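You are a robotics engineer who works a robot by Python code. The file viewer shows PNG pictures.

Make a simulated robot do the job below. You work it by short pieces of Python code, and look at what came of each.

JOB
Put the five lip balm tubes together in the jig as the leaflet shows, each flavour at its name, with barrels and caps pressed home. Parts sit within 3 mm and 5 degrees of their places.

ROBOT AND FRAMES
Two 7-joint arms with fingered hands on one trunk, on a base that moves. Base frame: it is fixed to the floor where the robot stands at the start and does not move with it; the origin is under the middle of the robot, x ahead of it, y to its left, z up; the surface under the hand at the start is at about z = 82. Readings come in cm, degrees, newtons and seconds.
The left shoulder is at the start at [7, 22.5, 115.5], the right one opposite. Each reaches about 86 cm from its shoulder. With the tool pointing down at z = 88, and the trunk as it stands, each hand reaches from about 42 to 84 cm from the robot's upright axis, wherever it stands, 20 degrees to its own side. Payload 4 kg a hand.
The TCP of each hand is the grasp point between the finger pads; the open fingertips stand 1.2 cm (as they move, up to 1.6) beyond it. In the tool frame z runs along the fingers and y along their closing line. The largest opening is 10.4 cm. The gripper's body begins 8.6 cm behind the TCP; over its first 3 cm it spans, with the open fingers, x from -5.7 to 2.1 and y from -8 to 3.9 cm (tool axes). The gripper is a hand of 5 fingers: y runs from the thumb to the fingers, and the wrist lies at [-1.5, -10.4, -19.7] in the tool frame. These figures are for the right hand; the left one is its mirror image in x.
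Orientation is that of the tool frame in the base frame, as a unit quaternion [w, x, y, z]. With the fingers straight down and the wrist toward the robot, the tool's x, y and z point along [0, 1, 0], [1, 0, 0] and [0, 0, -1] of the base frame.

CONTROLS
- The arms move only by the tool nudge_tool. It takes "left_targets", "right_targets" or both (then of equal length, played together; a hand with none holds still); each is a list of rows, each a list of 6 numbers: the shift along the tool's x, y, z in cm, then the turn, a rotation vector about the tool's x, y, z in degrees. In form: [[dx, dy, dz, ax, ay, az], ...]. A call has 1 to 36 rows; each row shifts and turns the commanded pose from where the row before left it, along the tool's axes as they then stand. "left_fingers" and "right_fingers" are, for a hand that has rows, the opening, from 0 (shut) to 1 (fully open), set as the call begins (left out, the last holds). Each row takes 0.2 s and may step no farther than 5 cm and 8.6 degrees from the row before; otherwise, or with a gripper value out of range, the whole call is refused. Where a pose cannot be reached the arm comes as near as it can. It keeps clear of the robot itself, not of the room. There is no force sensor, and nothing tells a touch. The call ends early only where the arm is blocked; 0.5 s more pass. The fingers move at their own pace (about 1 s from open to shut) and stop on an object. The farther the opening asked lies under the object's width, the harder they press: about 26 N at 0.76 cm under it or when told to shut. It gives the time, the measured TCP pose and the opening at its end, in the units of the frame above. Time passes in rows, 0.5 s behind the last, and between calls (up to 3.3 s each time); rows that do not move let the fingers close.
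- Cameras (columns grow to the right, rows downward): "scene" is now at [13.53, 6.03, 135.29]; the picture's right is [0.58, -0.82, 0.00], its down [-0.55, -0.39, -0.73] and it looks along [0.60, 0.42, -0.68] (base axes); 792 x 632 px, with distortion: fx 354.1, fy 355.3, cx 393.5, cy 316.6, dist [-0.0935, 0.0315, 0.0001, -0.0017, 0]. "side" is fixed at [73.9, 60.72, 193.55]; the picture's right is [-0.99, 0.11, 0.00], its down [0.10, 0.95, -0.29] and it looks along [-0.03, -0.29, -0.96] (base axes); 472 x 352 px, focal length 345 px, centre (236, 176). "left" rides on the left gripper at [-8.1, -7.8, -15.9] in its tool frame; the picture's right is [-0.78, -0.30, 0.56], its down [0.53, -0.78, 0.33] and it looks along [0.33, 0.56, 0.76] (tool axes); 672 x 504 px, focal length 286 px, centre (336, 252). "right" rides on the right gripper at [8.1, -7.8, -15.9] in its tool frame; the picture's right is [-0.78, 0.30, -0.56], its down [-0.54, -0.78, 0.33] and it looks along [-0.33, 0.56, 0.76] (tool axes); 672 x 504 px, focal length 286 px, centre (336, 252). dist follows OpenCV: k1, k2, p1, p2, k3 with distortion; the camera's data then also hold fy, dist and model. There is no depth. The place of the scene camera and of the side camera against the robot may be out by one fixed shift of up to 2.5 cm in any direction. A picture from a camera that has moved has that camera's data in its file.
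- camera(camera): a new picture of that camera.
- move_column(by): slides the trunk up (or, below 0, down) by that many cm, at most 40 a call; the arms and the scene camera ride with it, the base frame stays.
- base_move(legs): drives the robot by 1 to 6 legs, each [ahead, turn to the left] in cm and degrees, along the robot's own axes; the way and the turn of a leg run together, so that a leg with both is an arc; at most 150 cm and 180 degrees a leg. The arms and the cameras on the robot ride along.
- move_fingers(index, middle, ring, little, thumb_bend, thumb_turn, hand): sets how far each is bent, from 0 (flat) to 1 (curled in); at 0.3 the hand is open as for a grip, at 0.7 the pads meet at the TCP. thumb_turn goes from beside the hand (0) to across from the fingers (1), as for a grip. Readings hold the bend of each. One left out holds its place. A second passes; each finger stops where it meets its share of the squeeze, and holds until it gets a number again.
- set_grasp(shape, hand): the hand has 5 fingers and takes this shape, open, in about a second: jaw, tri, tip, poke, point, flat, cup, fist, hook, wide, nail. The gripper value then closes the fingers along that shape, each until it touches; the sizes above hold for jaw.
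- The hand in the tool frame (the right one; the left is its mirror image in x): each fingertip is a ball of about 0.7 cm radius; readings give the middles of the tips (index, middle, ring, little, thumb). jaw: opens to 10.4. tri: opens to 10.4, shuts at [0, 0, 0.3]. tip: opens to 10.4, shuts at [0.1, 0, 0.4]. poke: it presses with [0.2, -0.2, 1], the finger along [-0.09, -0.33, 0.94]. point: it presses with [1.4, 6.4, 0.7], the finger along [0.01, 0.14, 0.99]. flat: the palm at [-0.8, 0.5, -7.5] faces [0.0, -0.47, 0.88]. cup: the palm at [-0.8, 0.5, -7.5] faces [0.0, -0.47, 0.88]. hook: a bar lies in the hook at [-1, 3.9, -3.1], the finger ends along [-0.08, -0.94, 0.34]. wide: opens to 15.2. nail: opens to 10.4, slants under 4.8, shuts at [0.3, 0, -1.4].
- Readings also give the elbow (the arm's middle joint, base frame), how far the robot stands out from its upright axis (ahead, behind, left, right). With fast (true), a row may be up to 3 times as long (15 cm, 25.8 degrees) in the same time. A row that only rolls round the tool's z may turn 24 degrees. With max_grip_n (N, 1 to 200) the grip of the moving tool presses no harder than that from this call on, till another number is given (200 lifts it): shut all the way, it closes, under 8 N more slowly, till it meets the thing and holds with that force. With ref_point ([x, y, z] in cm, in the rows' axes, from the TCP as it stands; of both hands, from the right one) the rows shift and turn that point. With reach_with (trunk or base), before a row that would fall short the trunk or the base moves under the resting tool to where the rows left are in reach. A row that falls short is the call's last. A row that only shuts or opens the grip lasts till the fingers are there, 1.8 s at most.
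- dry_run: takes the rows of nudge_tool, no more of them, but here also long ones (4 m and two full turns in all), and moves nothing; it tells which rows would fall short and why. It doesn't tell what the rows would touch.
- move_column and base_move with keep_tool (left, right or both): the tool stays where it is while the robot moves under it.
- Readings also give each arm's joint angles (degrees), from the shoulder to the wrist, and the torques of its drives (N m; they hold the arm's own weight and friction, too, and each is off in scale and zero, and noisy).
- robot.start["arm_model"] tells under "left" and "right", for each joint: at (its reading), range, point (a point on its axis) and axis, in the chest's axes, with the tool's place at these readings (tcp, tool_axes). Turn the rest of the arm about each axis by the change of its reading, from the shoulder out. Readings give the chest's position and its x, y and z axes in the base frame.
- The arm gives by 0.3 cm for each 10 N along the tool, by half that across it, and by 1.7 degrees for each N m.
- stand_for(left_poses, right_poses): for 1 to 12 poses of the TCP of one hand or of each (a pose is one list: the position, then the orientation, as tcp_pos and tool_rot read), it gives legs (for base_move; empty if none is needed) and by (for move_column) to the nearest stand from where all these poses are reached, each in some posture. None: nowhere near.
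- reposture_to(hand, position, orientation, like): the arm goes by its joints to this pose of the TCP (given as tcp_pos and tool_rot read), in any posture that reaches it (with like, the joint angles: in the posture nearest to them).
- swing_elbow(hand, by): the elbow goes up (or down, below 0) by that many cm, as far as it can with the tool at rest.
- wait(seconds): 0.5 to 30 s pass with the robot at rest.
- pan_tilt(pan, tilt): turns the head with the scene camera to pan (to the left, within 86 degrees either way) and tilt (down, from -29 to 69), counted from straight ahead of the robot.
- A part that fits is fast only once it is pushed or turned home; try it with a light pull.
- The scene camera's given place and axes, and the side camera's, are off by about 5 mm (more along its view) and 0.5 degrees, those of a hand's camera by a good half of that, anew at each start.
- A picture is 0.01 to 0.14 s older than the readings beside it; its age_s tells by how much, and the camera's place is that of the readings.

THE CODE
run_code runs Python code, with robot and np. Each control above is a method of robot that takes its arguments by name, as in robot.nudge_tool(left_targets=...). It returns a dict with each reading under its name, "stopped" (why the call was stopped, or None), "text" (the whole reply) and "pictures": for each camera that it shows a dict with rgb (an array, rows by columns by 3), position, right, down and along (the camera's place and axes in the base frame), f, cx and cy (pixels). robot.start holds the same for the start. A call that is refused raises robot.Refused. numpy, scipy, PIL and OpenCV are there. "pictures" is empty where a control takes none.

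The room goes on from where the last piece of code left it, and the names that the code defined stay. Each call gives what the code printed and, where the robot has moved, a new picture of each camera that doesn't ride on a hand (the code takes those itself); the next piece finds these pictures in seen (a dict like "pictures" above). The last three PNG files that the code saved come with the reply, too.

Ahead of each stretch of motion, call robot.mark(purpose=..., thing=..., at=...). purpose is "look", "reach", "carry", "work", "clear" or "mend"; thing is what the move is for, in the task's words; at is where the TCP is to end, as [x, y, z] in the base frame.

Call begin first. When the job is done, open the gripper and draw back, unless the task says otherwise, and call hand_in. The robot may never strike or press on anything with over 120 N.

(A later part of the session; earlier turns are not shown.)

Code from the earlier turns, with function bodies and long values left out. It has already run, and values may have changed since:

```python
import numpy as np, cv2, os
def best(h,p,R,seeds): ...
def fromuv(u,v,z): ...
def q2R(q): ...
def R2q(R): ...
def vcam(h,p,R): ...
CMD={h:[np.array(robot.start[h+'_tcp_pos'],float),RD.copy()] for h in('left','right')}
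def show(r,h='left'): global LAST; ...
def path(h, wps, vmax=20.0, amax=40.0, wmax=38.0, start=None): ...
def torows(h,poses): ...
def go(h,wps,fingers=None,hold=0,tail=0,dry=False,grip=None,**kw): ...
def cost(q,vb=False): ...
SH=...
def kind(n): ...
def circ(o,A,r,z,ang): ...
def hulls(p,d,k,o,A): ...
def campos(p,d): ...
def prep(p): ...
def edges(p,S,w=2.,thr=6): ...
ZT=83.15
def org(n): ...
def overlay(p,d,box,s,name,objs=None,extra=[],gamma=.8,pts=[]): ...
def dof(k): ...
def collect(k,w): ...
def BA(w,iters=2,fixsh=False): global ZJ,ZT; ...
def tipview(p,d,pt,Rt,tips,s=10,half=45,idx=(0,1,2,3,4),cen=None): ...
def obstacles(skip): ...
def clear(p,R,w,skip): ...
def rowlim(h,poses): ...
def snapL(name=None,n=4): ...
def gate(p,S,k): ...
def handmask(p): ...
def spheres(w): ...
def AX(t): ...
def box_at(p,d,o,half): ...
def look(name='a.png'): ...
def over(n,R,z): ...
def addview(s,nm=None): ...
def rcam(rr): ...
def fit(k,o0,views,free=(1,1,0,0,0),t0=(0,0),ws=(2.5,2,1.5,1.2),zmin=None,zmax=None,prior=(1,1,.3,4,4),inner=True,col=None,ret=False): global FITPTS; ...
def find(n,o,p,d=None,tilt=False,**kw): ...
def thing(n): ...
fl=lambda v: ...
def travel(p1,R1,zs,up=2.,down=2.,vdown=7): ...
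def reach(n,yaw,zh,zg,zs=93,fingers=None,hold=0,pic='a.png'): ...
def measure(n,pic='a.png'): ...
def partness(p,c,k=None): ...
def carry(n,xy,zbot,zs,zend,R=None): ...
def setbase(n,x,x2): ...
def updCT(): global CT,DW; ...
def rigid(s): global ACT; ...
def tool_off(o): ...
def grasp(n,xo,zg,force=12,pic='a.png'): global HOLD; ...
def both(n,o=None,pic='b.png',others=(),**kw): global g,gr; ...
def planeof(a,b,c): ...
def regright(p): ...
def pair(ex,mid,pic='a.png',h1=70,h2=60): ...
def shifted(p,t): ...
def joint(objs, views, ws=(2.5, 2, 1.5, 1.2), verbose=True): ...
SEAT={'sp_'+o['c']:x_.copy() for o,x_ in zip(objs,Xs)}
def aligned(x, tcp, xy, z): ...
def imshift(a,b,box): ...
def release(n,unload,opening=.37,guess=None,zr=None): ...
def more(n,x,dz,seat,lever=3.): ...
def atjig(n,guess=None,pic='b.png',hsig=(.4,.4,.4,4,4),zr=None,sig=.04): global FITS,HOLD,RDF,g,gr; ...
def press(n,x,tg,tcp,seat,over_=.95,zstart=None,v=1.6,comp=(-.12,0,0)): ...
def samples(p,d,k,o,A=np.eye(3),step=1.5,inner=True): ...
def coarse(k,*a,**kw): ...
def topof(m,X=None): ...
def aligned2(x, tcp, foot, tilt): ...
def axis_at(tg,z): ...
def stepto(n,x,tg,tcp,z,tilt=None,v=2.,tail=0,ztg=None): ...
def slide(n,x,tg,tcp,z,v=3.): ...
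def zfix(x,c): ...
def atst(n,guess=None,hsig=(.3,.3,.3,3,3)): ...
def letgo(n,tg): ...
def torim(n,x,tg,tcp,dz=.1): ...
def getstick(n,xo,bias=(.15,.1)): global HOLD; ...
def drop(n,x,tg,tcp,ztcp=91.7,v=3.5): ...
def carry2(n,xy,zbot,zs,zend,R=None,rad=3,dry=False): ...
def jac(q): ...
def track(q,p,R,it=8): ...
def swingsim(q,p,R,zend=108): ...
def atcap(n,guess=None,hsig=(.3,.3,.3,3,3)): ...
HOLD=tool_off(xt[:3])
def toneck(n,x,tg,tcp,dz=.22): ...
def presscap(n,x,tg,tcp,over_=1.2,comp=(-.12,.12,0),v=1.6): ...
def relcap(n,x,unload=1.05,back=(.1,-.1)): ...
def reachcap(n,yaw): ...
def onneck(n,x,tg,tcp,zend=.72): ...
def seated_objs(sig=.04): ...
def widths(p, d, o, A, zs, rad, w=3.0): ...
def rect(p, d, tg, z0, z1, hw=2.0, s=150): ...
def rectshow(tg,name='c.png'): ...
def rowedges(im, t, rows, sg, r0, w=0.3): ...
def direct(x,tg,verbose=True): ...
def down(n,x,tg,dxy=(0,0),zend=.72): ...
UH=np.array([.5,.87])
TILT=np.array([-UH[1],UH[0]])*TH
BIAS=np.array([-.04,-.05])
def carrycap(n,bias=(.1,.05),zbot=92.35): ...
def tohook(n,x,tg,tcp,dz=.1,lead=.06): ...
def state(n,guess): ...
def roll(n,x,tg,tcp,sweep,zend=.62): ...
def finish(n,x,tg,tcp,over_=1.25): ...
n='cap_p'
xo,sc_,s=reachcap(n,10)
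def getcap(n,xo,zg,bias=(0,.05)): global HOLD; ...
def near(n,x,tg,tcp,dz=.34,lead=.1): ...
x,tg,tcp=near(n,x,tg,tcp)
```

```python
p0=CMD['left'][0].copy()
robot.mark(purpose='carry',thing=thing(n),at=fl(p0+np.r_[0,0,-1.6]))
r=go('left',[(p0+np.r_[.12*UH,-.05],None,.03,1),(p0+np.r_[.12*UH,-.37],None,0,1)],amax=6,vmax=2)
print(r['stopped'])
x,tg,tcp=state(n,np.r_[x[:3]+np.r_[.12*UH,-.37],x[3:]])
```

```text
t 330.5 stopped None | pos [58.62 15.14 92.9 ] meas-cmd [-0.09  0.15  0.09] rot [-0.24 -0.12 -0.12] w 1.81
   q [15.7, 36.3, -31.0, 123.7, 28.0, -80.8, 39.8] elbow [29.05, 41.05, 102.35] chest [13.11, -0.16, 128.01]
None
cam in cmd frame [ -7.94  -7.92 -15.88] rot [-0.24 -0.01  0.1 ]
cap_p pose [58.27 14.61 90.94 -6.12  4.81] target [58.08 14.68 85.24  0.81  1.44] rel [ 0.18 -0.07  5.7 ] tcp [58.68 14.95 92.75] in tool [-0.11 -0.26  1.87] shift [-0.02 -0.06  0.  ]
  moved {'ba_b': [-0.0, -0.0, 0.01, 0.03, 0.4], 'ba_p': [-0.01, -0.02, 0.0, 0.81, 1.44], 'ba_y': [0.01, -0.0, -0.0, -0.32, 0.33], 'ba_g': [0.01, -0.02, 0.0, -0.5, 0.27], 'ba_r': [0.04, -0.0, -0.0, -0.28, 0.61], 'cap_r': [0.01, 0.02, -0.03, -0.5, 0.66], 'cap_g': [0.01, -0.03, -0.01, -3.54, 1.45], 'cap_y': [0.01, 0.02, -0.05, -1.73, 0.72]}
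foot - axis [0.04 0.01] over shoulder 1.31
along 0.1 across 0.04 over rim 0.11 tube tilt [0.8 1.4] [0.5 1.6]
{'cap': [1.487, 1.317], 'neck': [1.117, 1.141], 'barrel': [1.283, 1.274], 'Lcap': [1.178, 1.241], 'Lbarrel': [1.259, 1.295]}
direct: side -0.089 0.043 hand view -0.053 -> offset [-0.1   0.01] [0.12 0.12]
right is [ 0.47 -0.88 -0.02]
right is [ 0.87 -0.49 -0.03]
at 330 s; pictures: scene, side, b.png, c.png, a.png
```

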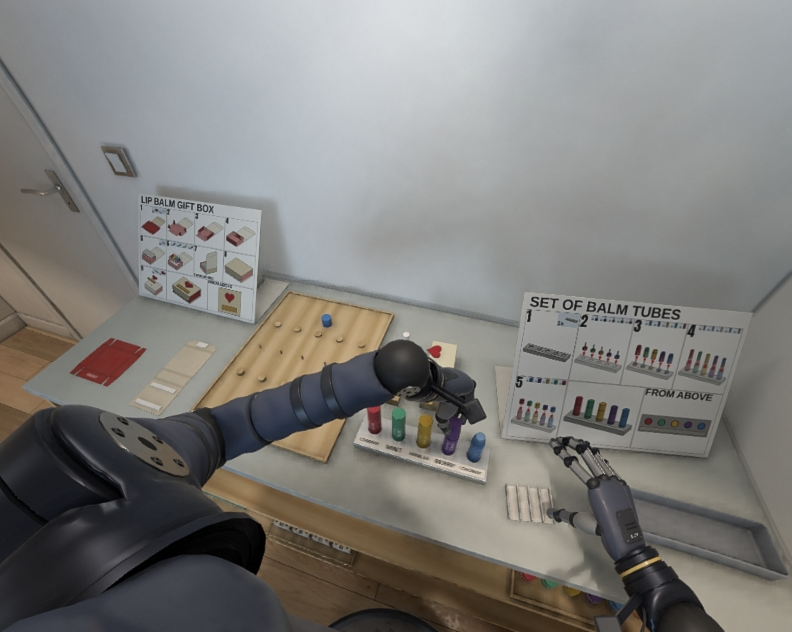

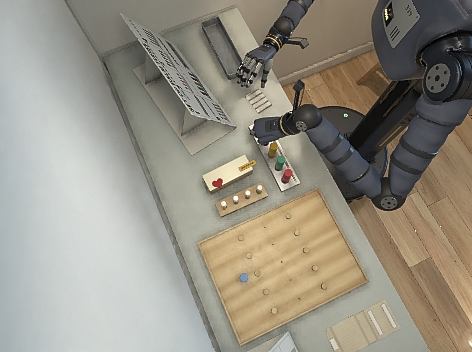

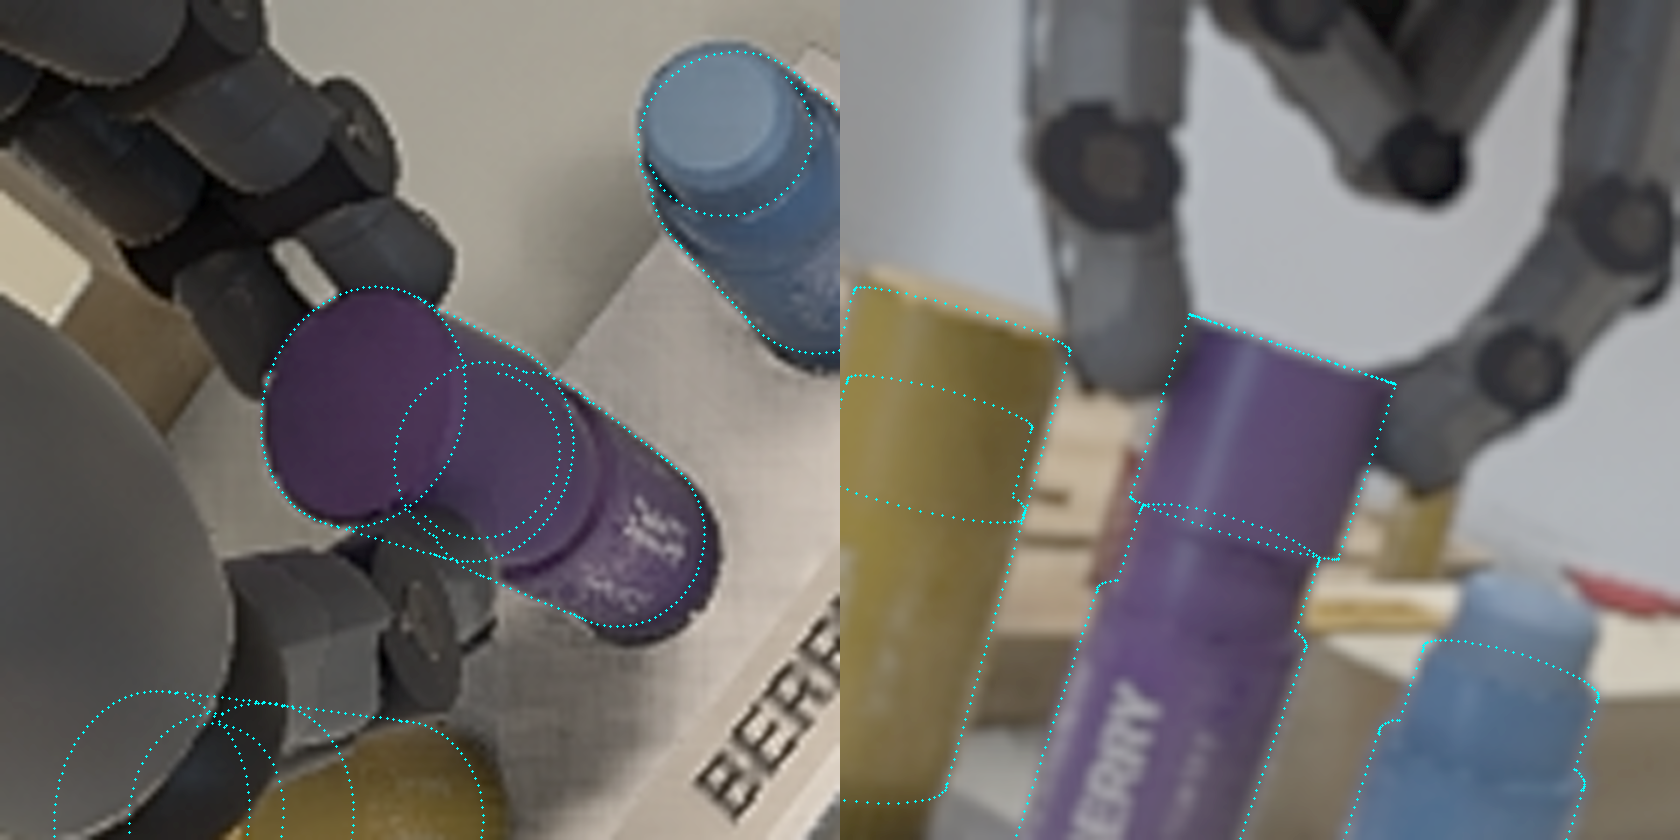

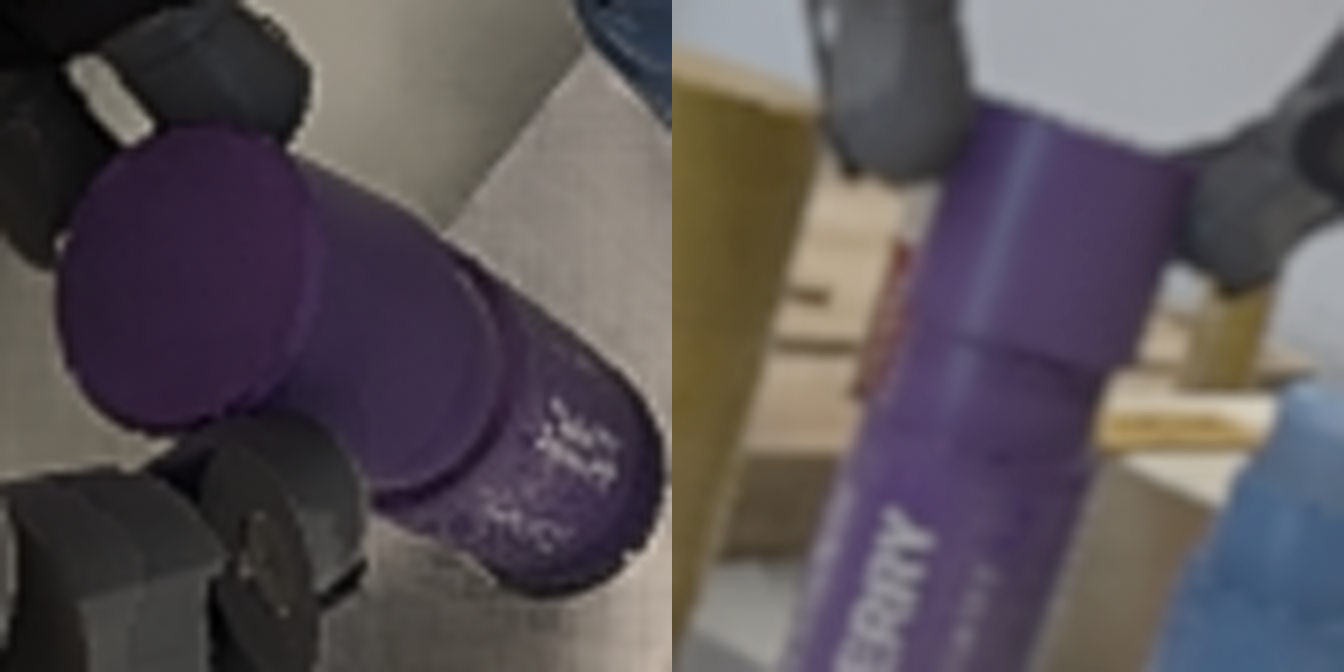

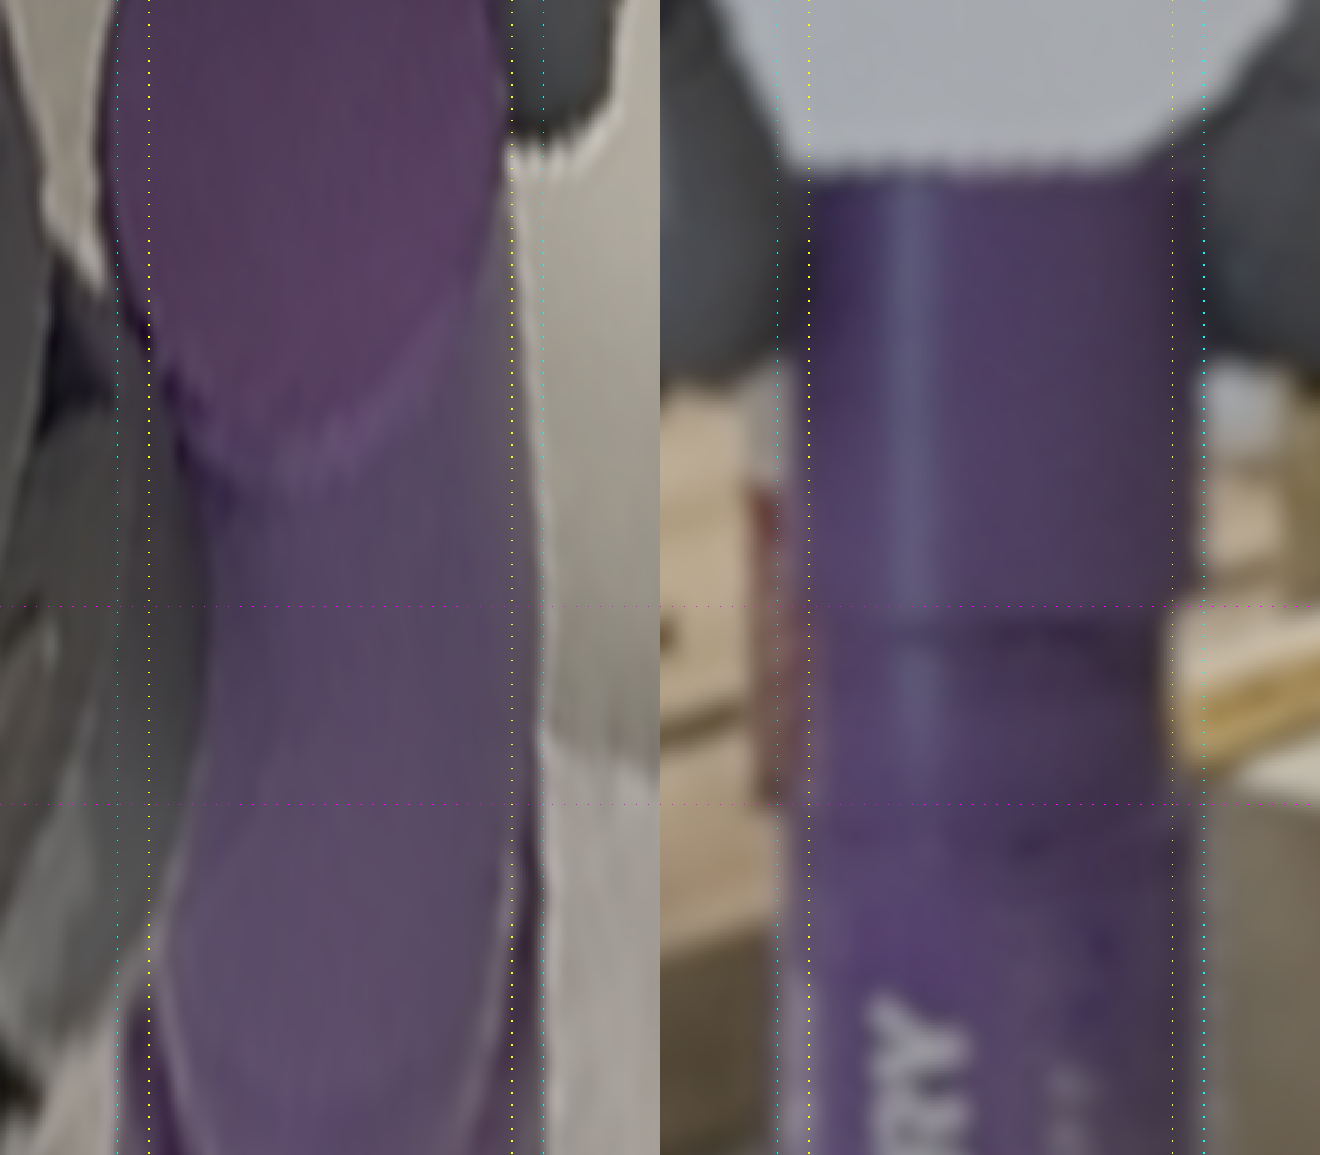

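```python
x,tg,tcp,ok=roll(n,x,tg,tcp,sweep=.22)
```

```text
t 332.4 stopped None | pos [58.58 14.91 92.05] meas-cmd [ 0.05  0.13 -0.11] rot [-0.18 -0.03  0.11] w 1.65
   q [16.2, 34.9, -35.4, 124.6, 19.4, -83.2, 40.4] elbow [29.44, 40.4, 101.8] chest [13.09, -0.15, 128.01]
cam in cmd frame [ -7.89  -7.96 -15.93] rot [-0.26 -0.06  0.1 ]
cap_p pose [58.08 14.47 90.2  -5.2   4.64] target [58.08 14.69 85.24  0.65  1.39] rel [-0.   -0.22  4.96] tcp [58.52 14.81 91.95] in tool [-0.32 -0.35  1.78] shift [-0.   -0.02 -0.17]
  moved {'ba_b': [-0.01, -0.01, 0.01, -0.15, 0.41], 'ba_p': [-0.01, -0.01, -0.0, 0.65, 1.39], 'ba_y': [0.01, -0.01, -0.0, -0.34, 0.27], 'ba_g': [0.02, -0.01, 0.0, -0.71, 0.23], 'ba_r': [0.05, -0.0, -0.0, -0.29, 0.55], 'cap_r': [-0.0, 0.0, -0.03, -0.09, 0.84], 'cap_g': [0.01, -0.01, -0.02, -0.66, 0.48], 'cap_y': [0.01, 0.02, -0.05, -1.59, 0.53]}
foot - axis [-0.12 -0.17] over shoulder 0.57
on neck False
at 332 s; pictures: scene, side, b.png, c.png
```

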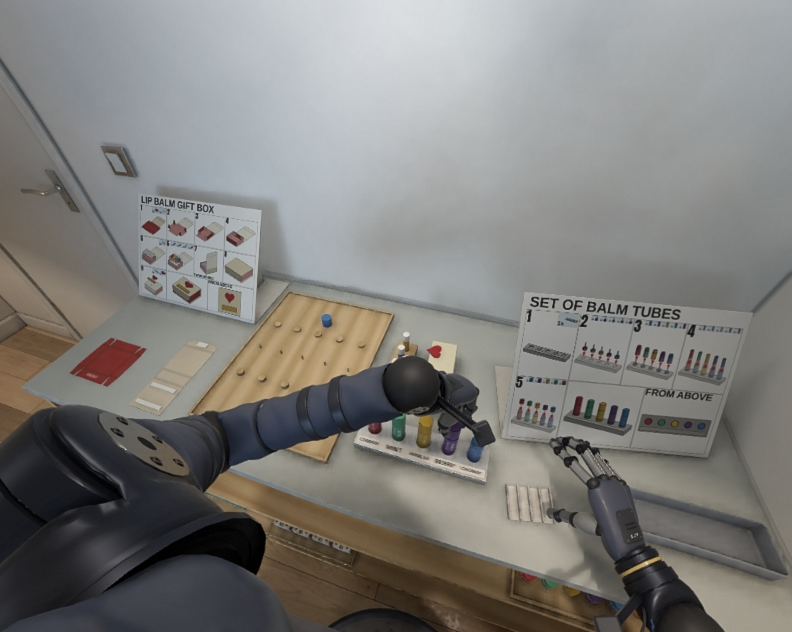

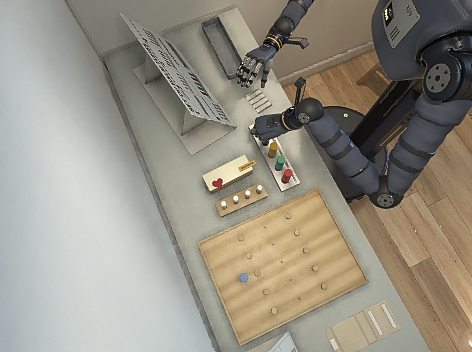

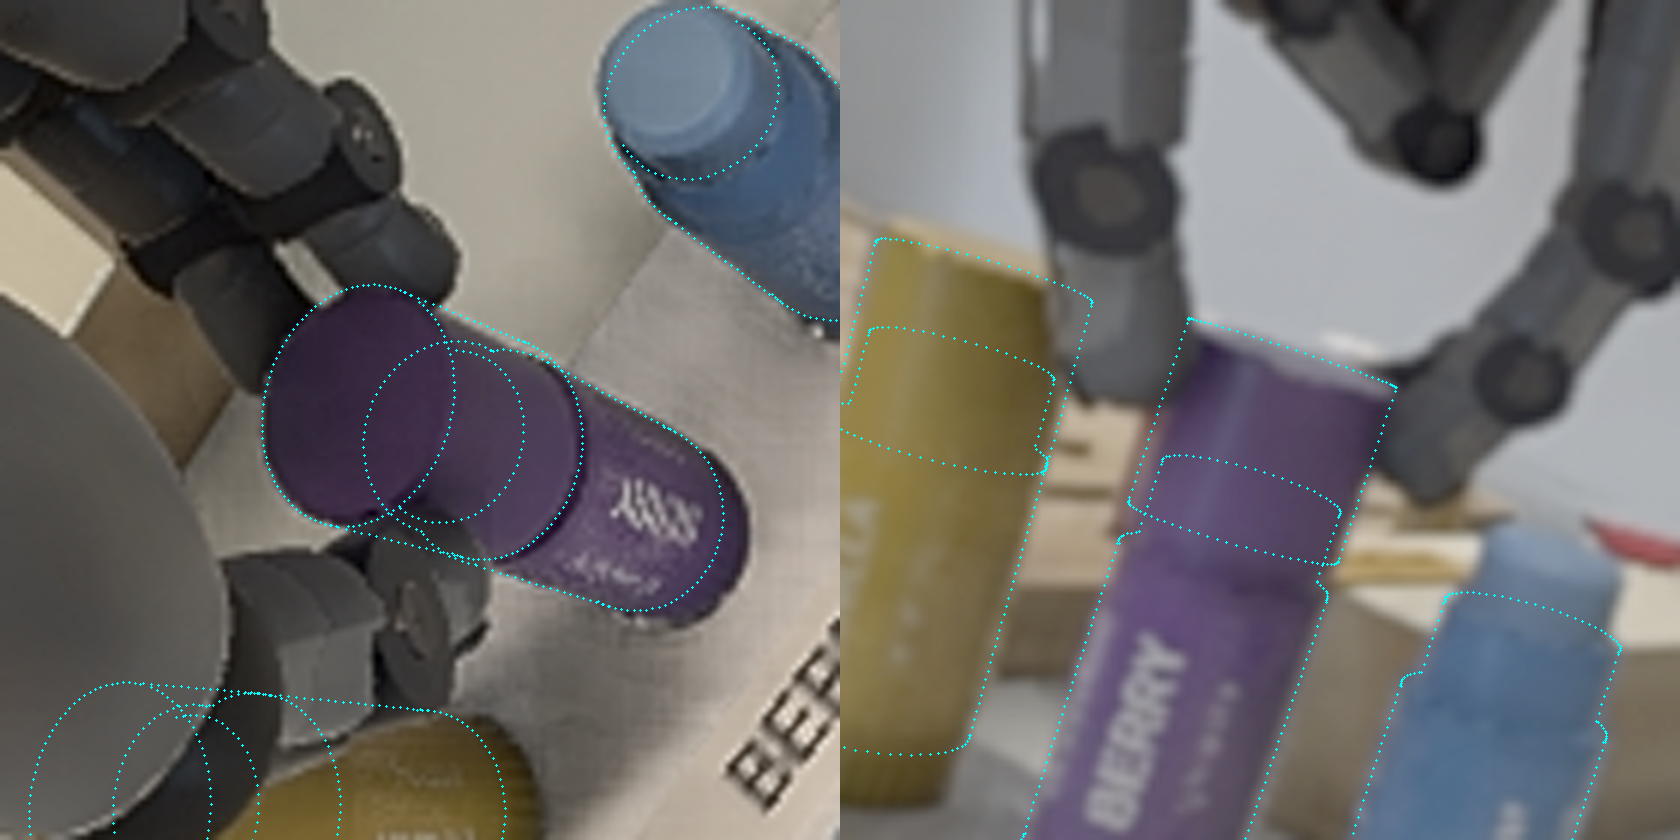

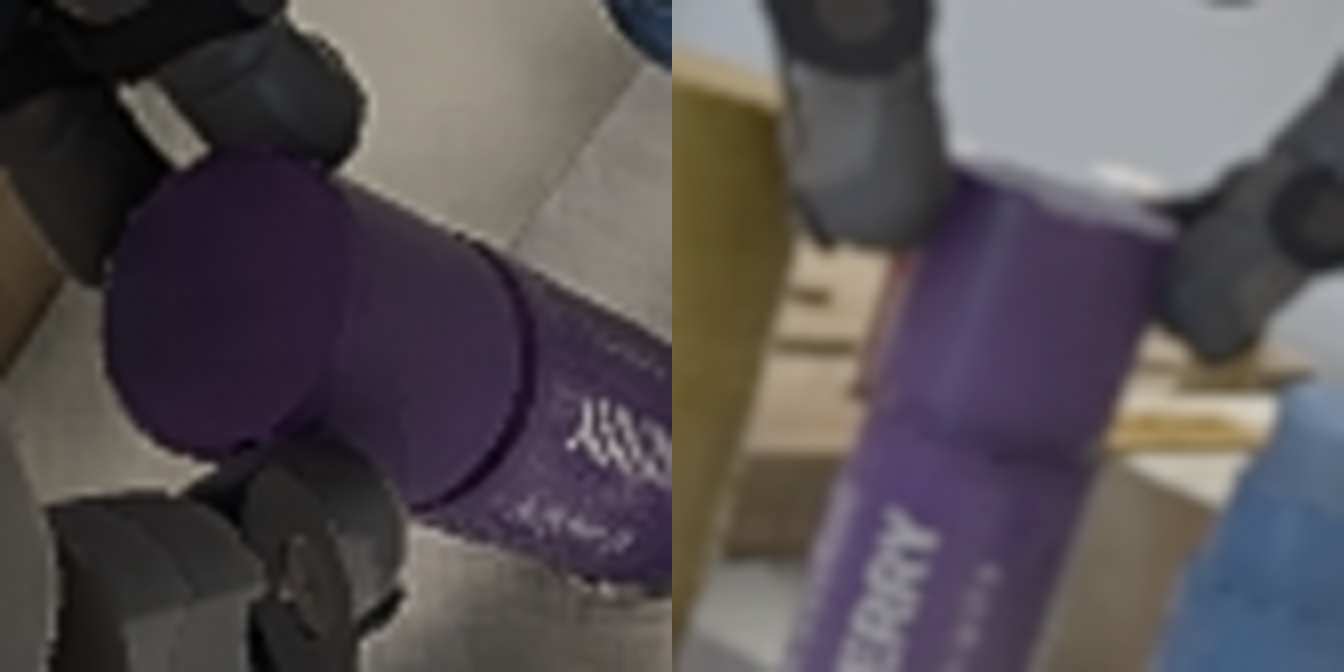

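```python
x2,tg2,tcp2=state(n,np.r_[axis_at(tg,90.15),tg[3:]])
```

```text
cam in cmd frame [ -7.89  -7.96 -15.93] rot [-0.26 -0.06  0.1 ]
cap_p pose [58.23 14.63 90.12 -0.7   1.07] target [58.08 14.68 85.23  0.84  1.38] rel [ 0.15 -0.05  4.88] tcp [58.52 14.79 91.98] in tool [-0.11 -0.22  1.88] shift [-0.01 -0.04 -0.15]
  moved {'ba_b': [-0.02, -0.03, 0.01, -0.13, 0.41], 'ba_p': [-0.02, -0.02, -0.0, 0.84, 1.38], 'ba_y': [0.01, -0.01, -0.0, -0.35, 0.25], 'ba_g': [0.02, -0.01, 0.0, -0.72, 0.22], 'ba_r': [0.04, 0.0, -0.0, -0.34, 0.79], 'cap_r': [-0.0, 0.01, -0.03, -0.14, 0.82], 'cap_g': [0.01, -0.01, -0.02, -0.69, 0.48], 'cap_y': [0.01, 0.02, -0.05, -1.53, 0.62]}
foot - axis [0.03 0.02] over shoulder 0.49
along 0.1 across 0.03 over rim -0.71 tube tilt [0.8 1.4] [0.5 1.6]
{'cap': [1.485, 1.304], 'barrel': [1.295, 1.28], 'Lcap': [1.267, 1.239], 'Lbarrel': [1.288, 1.305]}
direct: side -0.083 0.025 hand view -0.067 -> offset [-0.08  0.02] [0.12 0.16]
right is [ 0.57 -0.82 -0.03]
right is [ 0.87 -0.49 -0.03]
at 332 s; pictures: b.png, c.png, a.png
```

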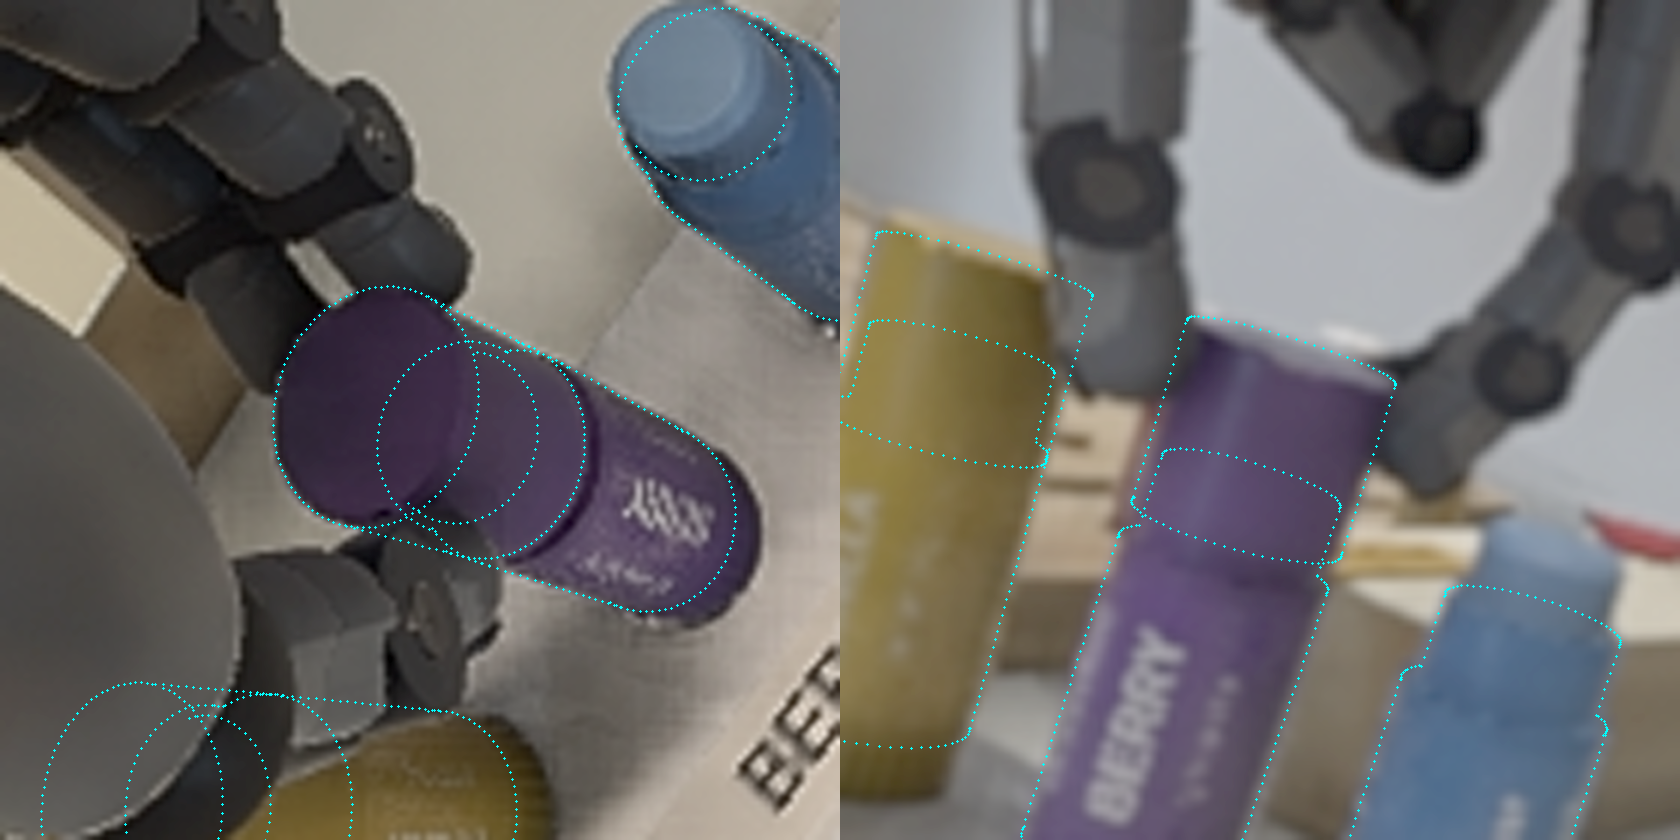

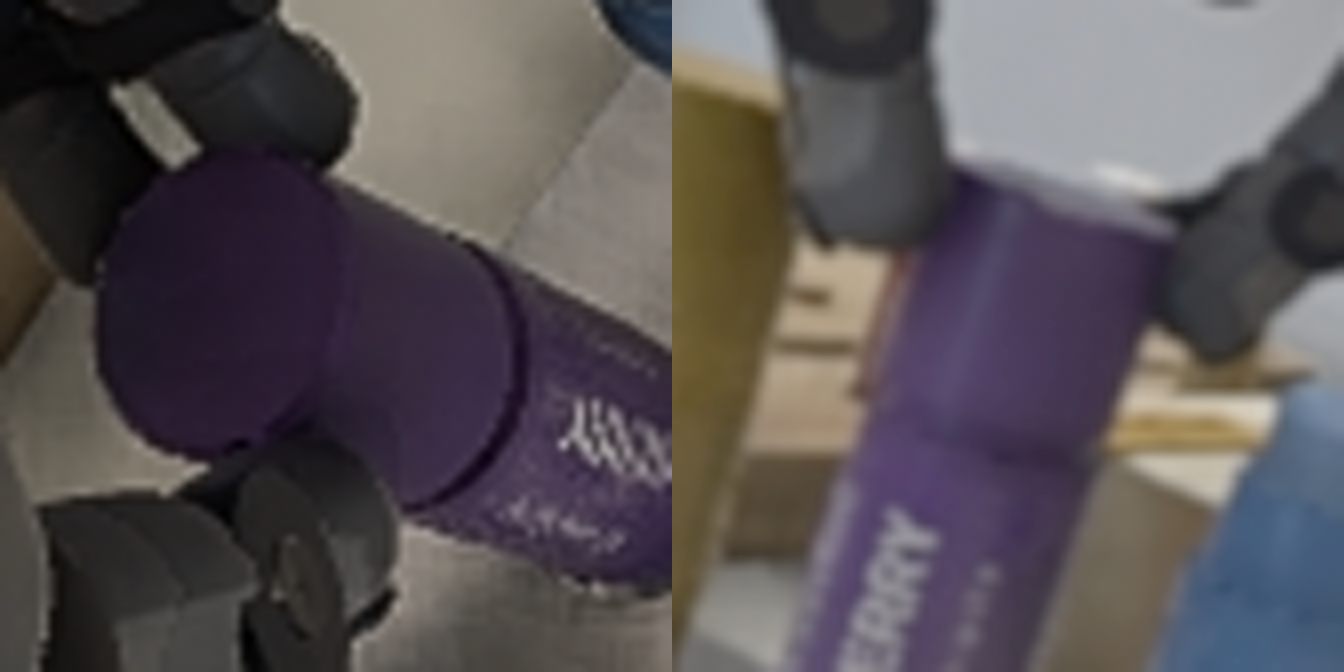

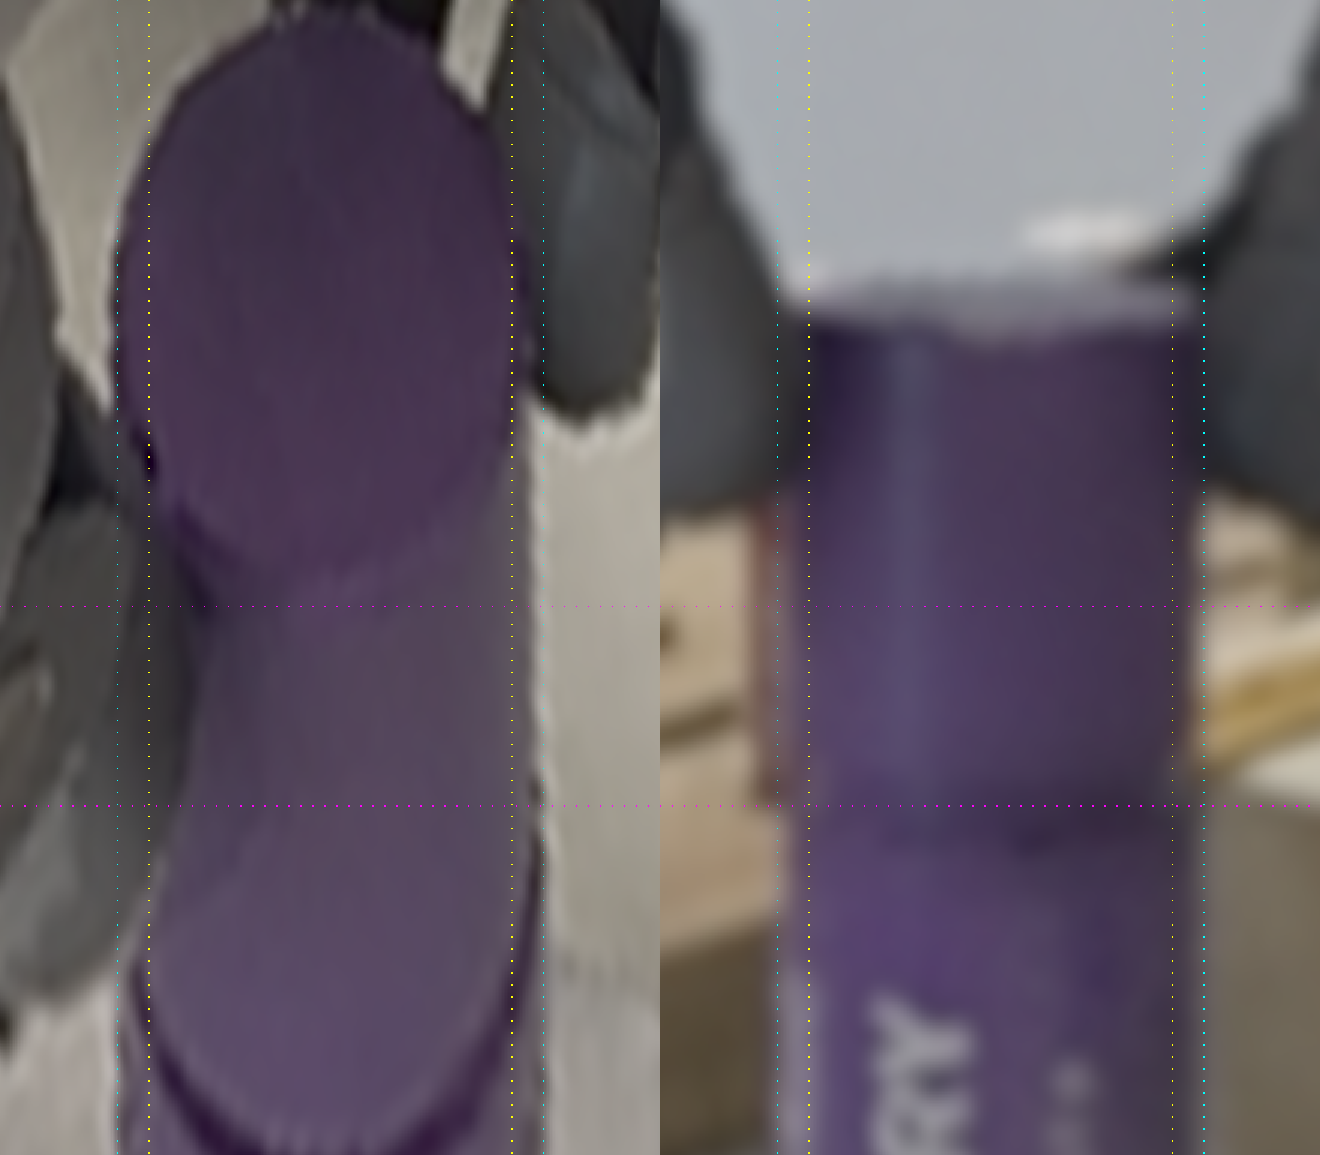

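```python
x=np.r_[x2[:2],x2[2]-.05,(x2[3:]+tg2[3:])/2];tg=tg2;tcp=tcp2
x,tg,tcp=finish(n,x,tg,tcp);rectshow(tg,'a.png')
```

```text
comp [-0.16  0.08  0.  ]
t 334.0 stopped None | pos [58.58 14.91 91.59] meas-cmd [0.21 0.05 1.12] rot [-0.04 -0.95  0.2 ] w 1.18
   q [15.3, 34.8, -35.8, 124.0, 17.8, -81.7, 40.5] elbow [28.97, 40.39, 101.52] chest [12.95, -0.22, 128.19]
torques [-0.05, 5.19, -1.46, -1.17, 1.0, -1.05, -0.23] [[-1.09, 1.14, 0.35], [0.72, 1.26, 0.44], [2.54, -0.4, -6.61], [3.68, -0.47, -7.15], [0.14, -1.79, 0.32]]
cam in cmd frame [ -8.2   -8.04 -16.89] rot [-0.15 -0.99  0.39]
cap_p pose [58.22 14.63 89.46 -1.75  5.13] target [58.09 14.7  85.24  0.63  1.3 ] rel [ 0.13 -0.07  4.22] tcp [58.54 14.82 91.33] in tool [-0.15 -0.28  1.88] shift [0.1  0.02 0.22]
  moved {'ba_b': [0.01, 0.02, 0.01, -0.27, 0.53], 'ba_p': [-0.0, -0.0, 0.0, 0.63, 1.3], 'ba_y': [0.01, -0.01, -0.0, -0.27, 0.38], 'ba_g': [0.01, -0.01, 0.0, -0.59, 0.34], 'ba_r': [0.04, -0.0, -0.0, -0.29, 0.62], 'cap_r': [-0.01, -0.02, -0.02, -0.28, 0.8], 'cap_g': [0.0, -0.02, -0.02, -0.62, 0.61], 'cap_y': [0.01, 0.01, -0.04, -1.08, 0.86]}
foot - axis [ 0.04 -0.02] over shoulder -0.16
right is [ 0.58 -0.82 -0.02]
right is [ 0.87 -0.49 -0.03]
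at 334 s; pictures: scene, side, b.png, c.png, a.png
```

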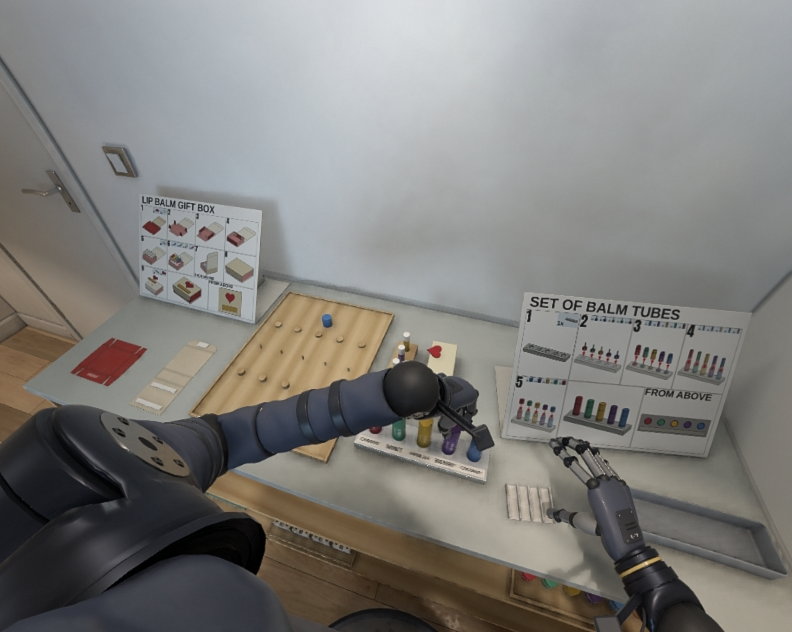

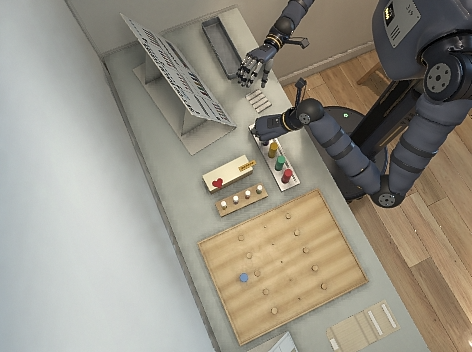

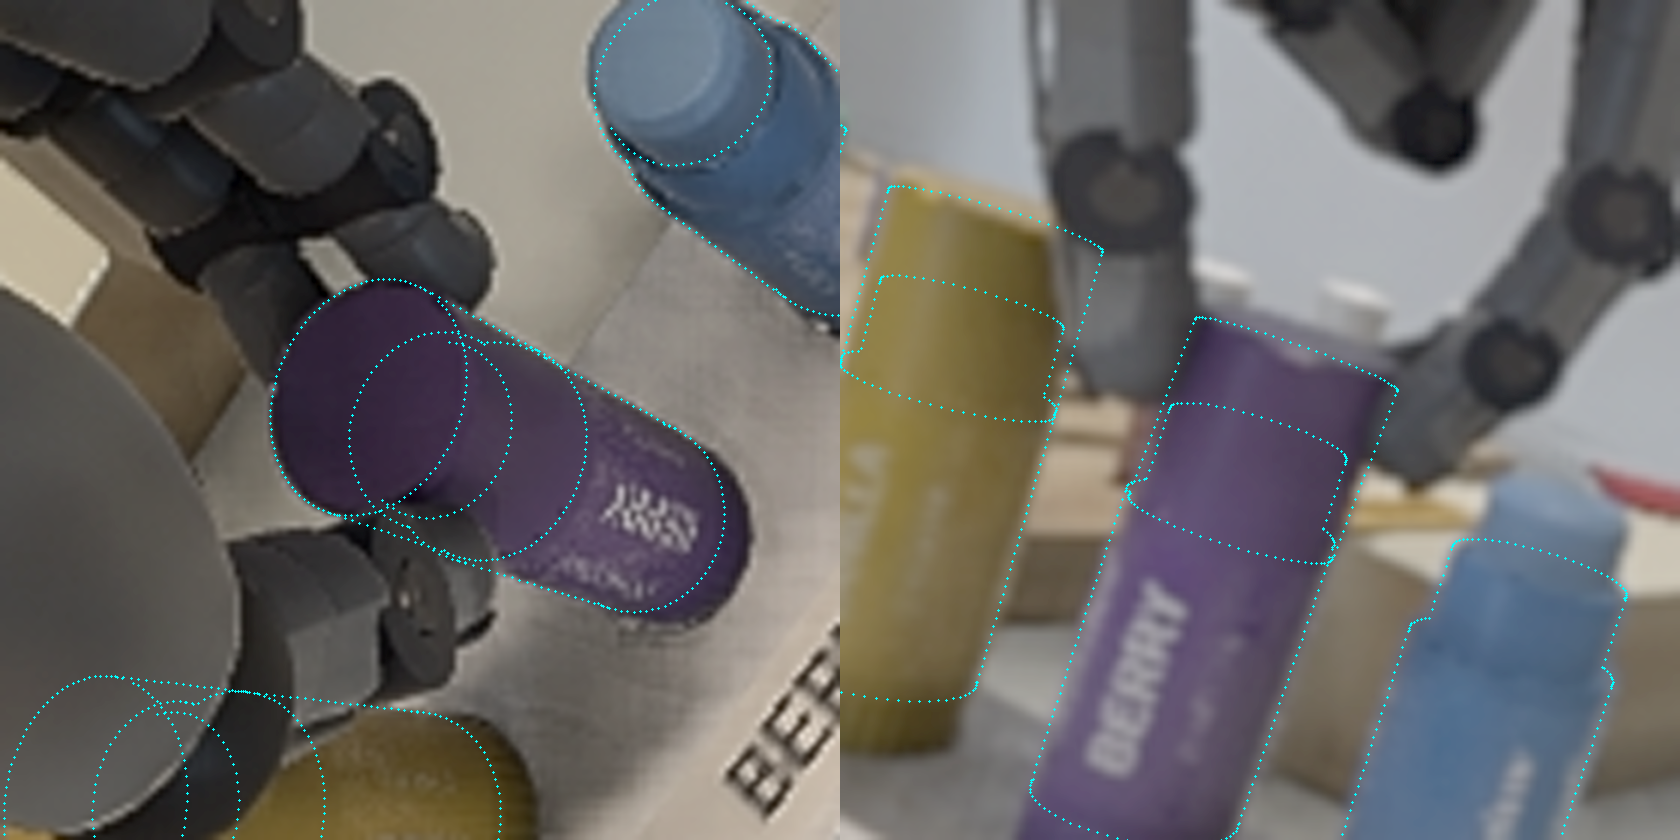

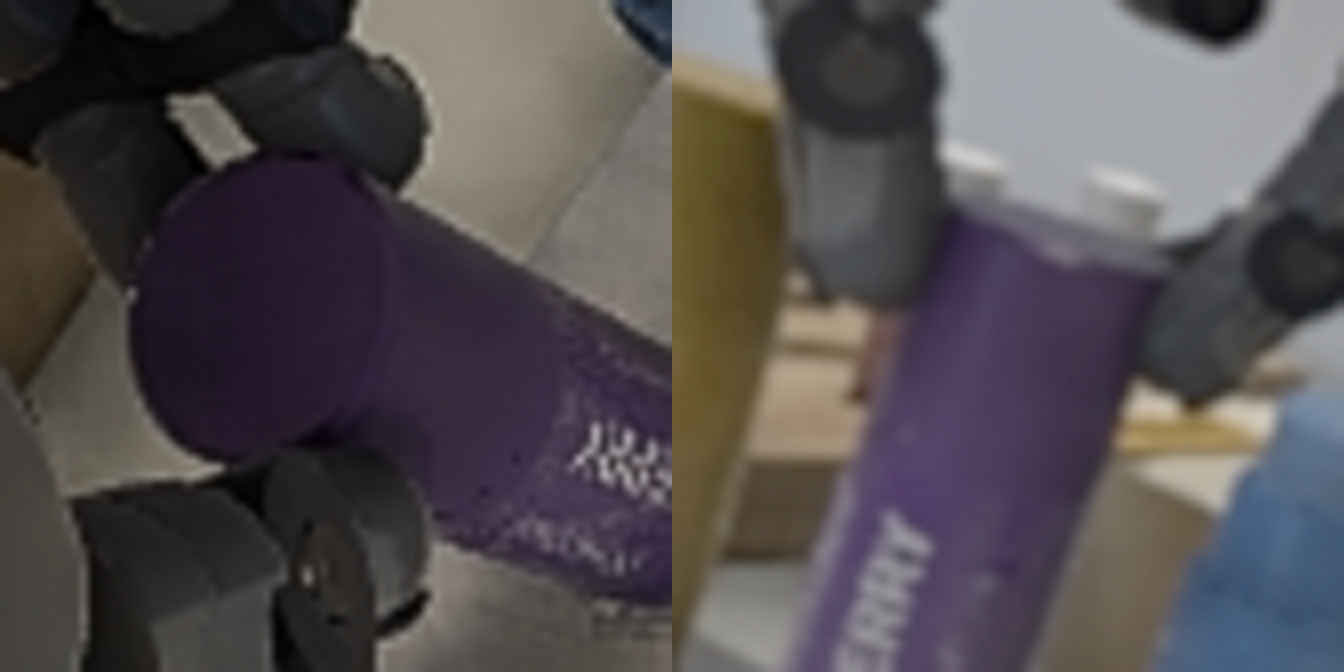

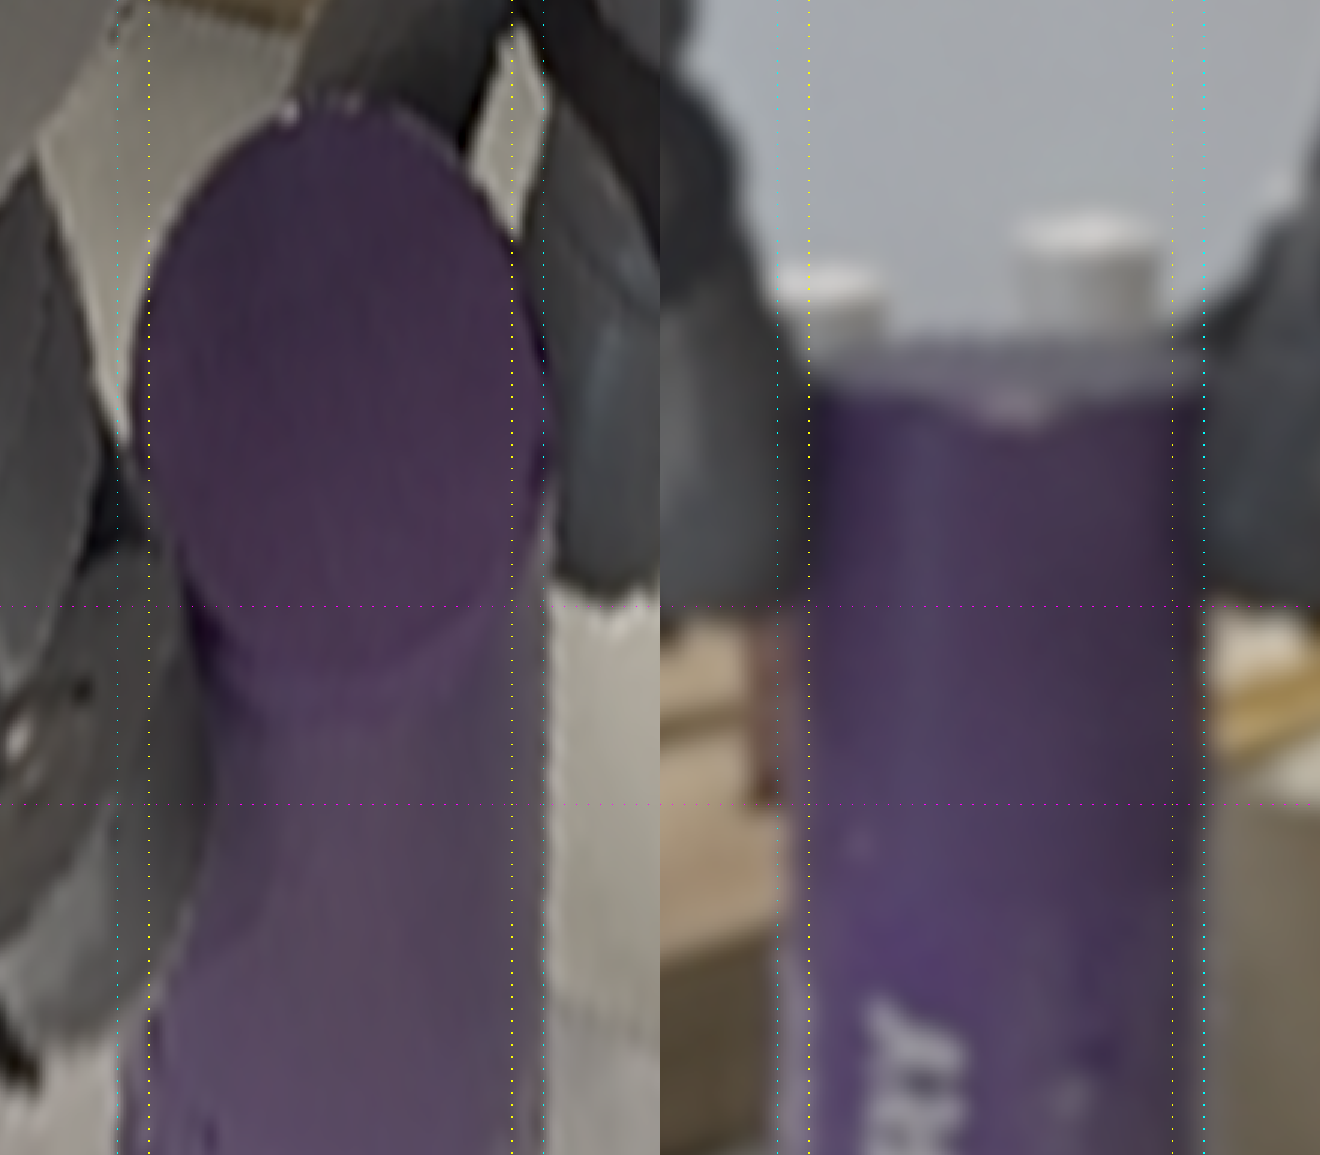

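```python
x,tg,tcp=relcap(n,np.r_[axis_at(tg,tg[2]+SH['aH']),tg[3:]],unload=1.05,back=(.1,-.16))
```

```text
t 335.0 stopped None | pos [58.5  14.61 91.7 ] meas-cmd [ 0.03 -0.09  0.18] rot [ 0.17 -0.32  0.03] w 1.09
   q [16.0, 34.3, -36.0, 124.3, 18.1, -83.3, 40.4] elbow [29.3, 39.91, 101.41] chest [13.11, -0.01, 128.05]
t 336.5 stopped None | pos [58.44 14.6  91.48] meas-cmd [-0.03 -0.1  -0.04] rot [0.12 0.1  0.18] w 3.87
   q [15.8, 34.4, -36.0, 124.1, 18.3, -83.2, 40.4] elbow [29.28, 39.84, 101.45] chest [13.13, -0.01, 128.06]
cam in cmd frame [ -8.2   -7.95 -15.93] rot [0.09 0.09 0.22]
cap_p pose [58.12 14.66 89.57  0.41  1.44] target [58.05 14.69 85.24  0.43  0.82] rel [ 0.07 -0.03  4.33] tcp [58.38 14.61 91.29] in tool [ 0.08 -0.21  1.72] shift [-0.03 -0.03 -0.21]
  moved {'ba_b': [0.0, 0.01, 0.01, -0.32, 0.55], 'ba_p': [-0.04, -0.01, 0.0, 0.43, 0.82], 'ba_y': [0.0, -0.0, -0.0, -0.31, 0.39], 'ba_g': [0.01, -0.01, 0.0, -0.66, 0.26], 'ba_r': [0.05, -0.01, -0.0, -0.17, 0.08], 'cap_r': [-0.0, 0.01, -0.02, -0.49, 0.9], 'cap_g': [0.01, -0.0, -0.02, -0.61, 0.62], 'cap_y': [0.02, 0.01, -0.01, -0.97, 0.24]}
foot - axis [0.01 0.  ] over shoulder -0.06
at 337 s; pictures: scene, side, b.png, c.png
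```

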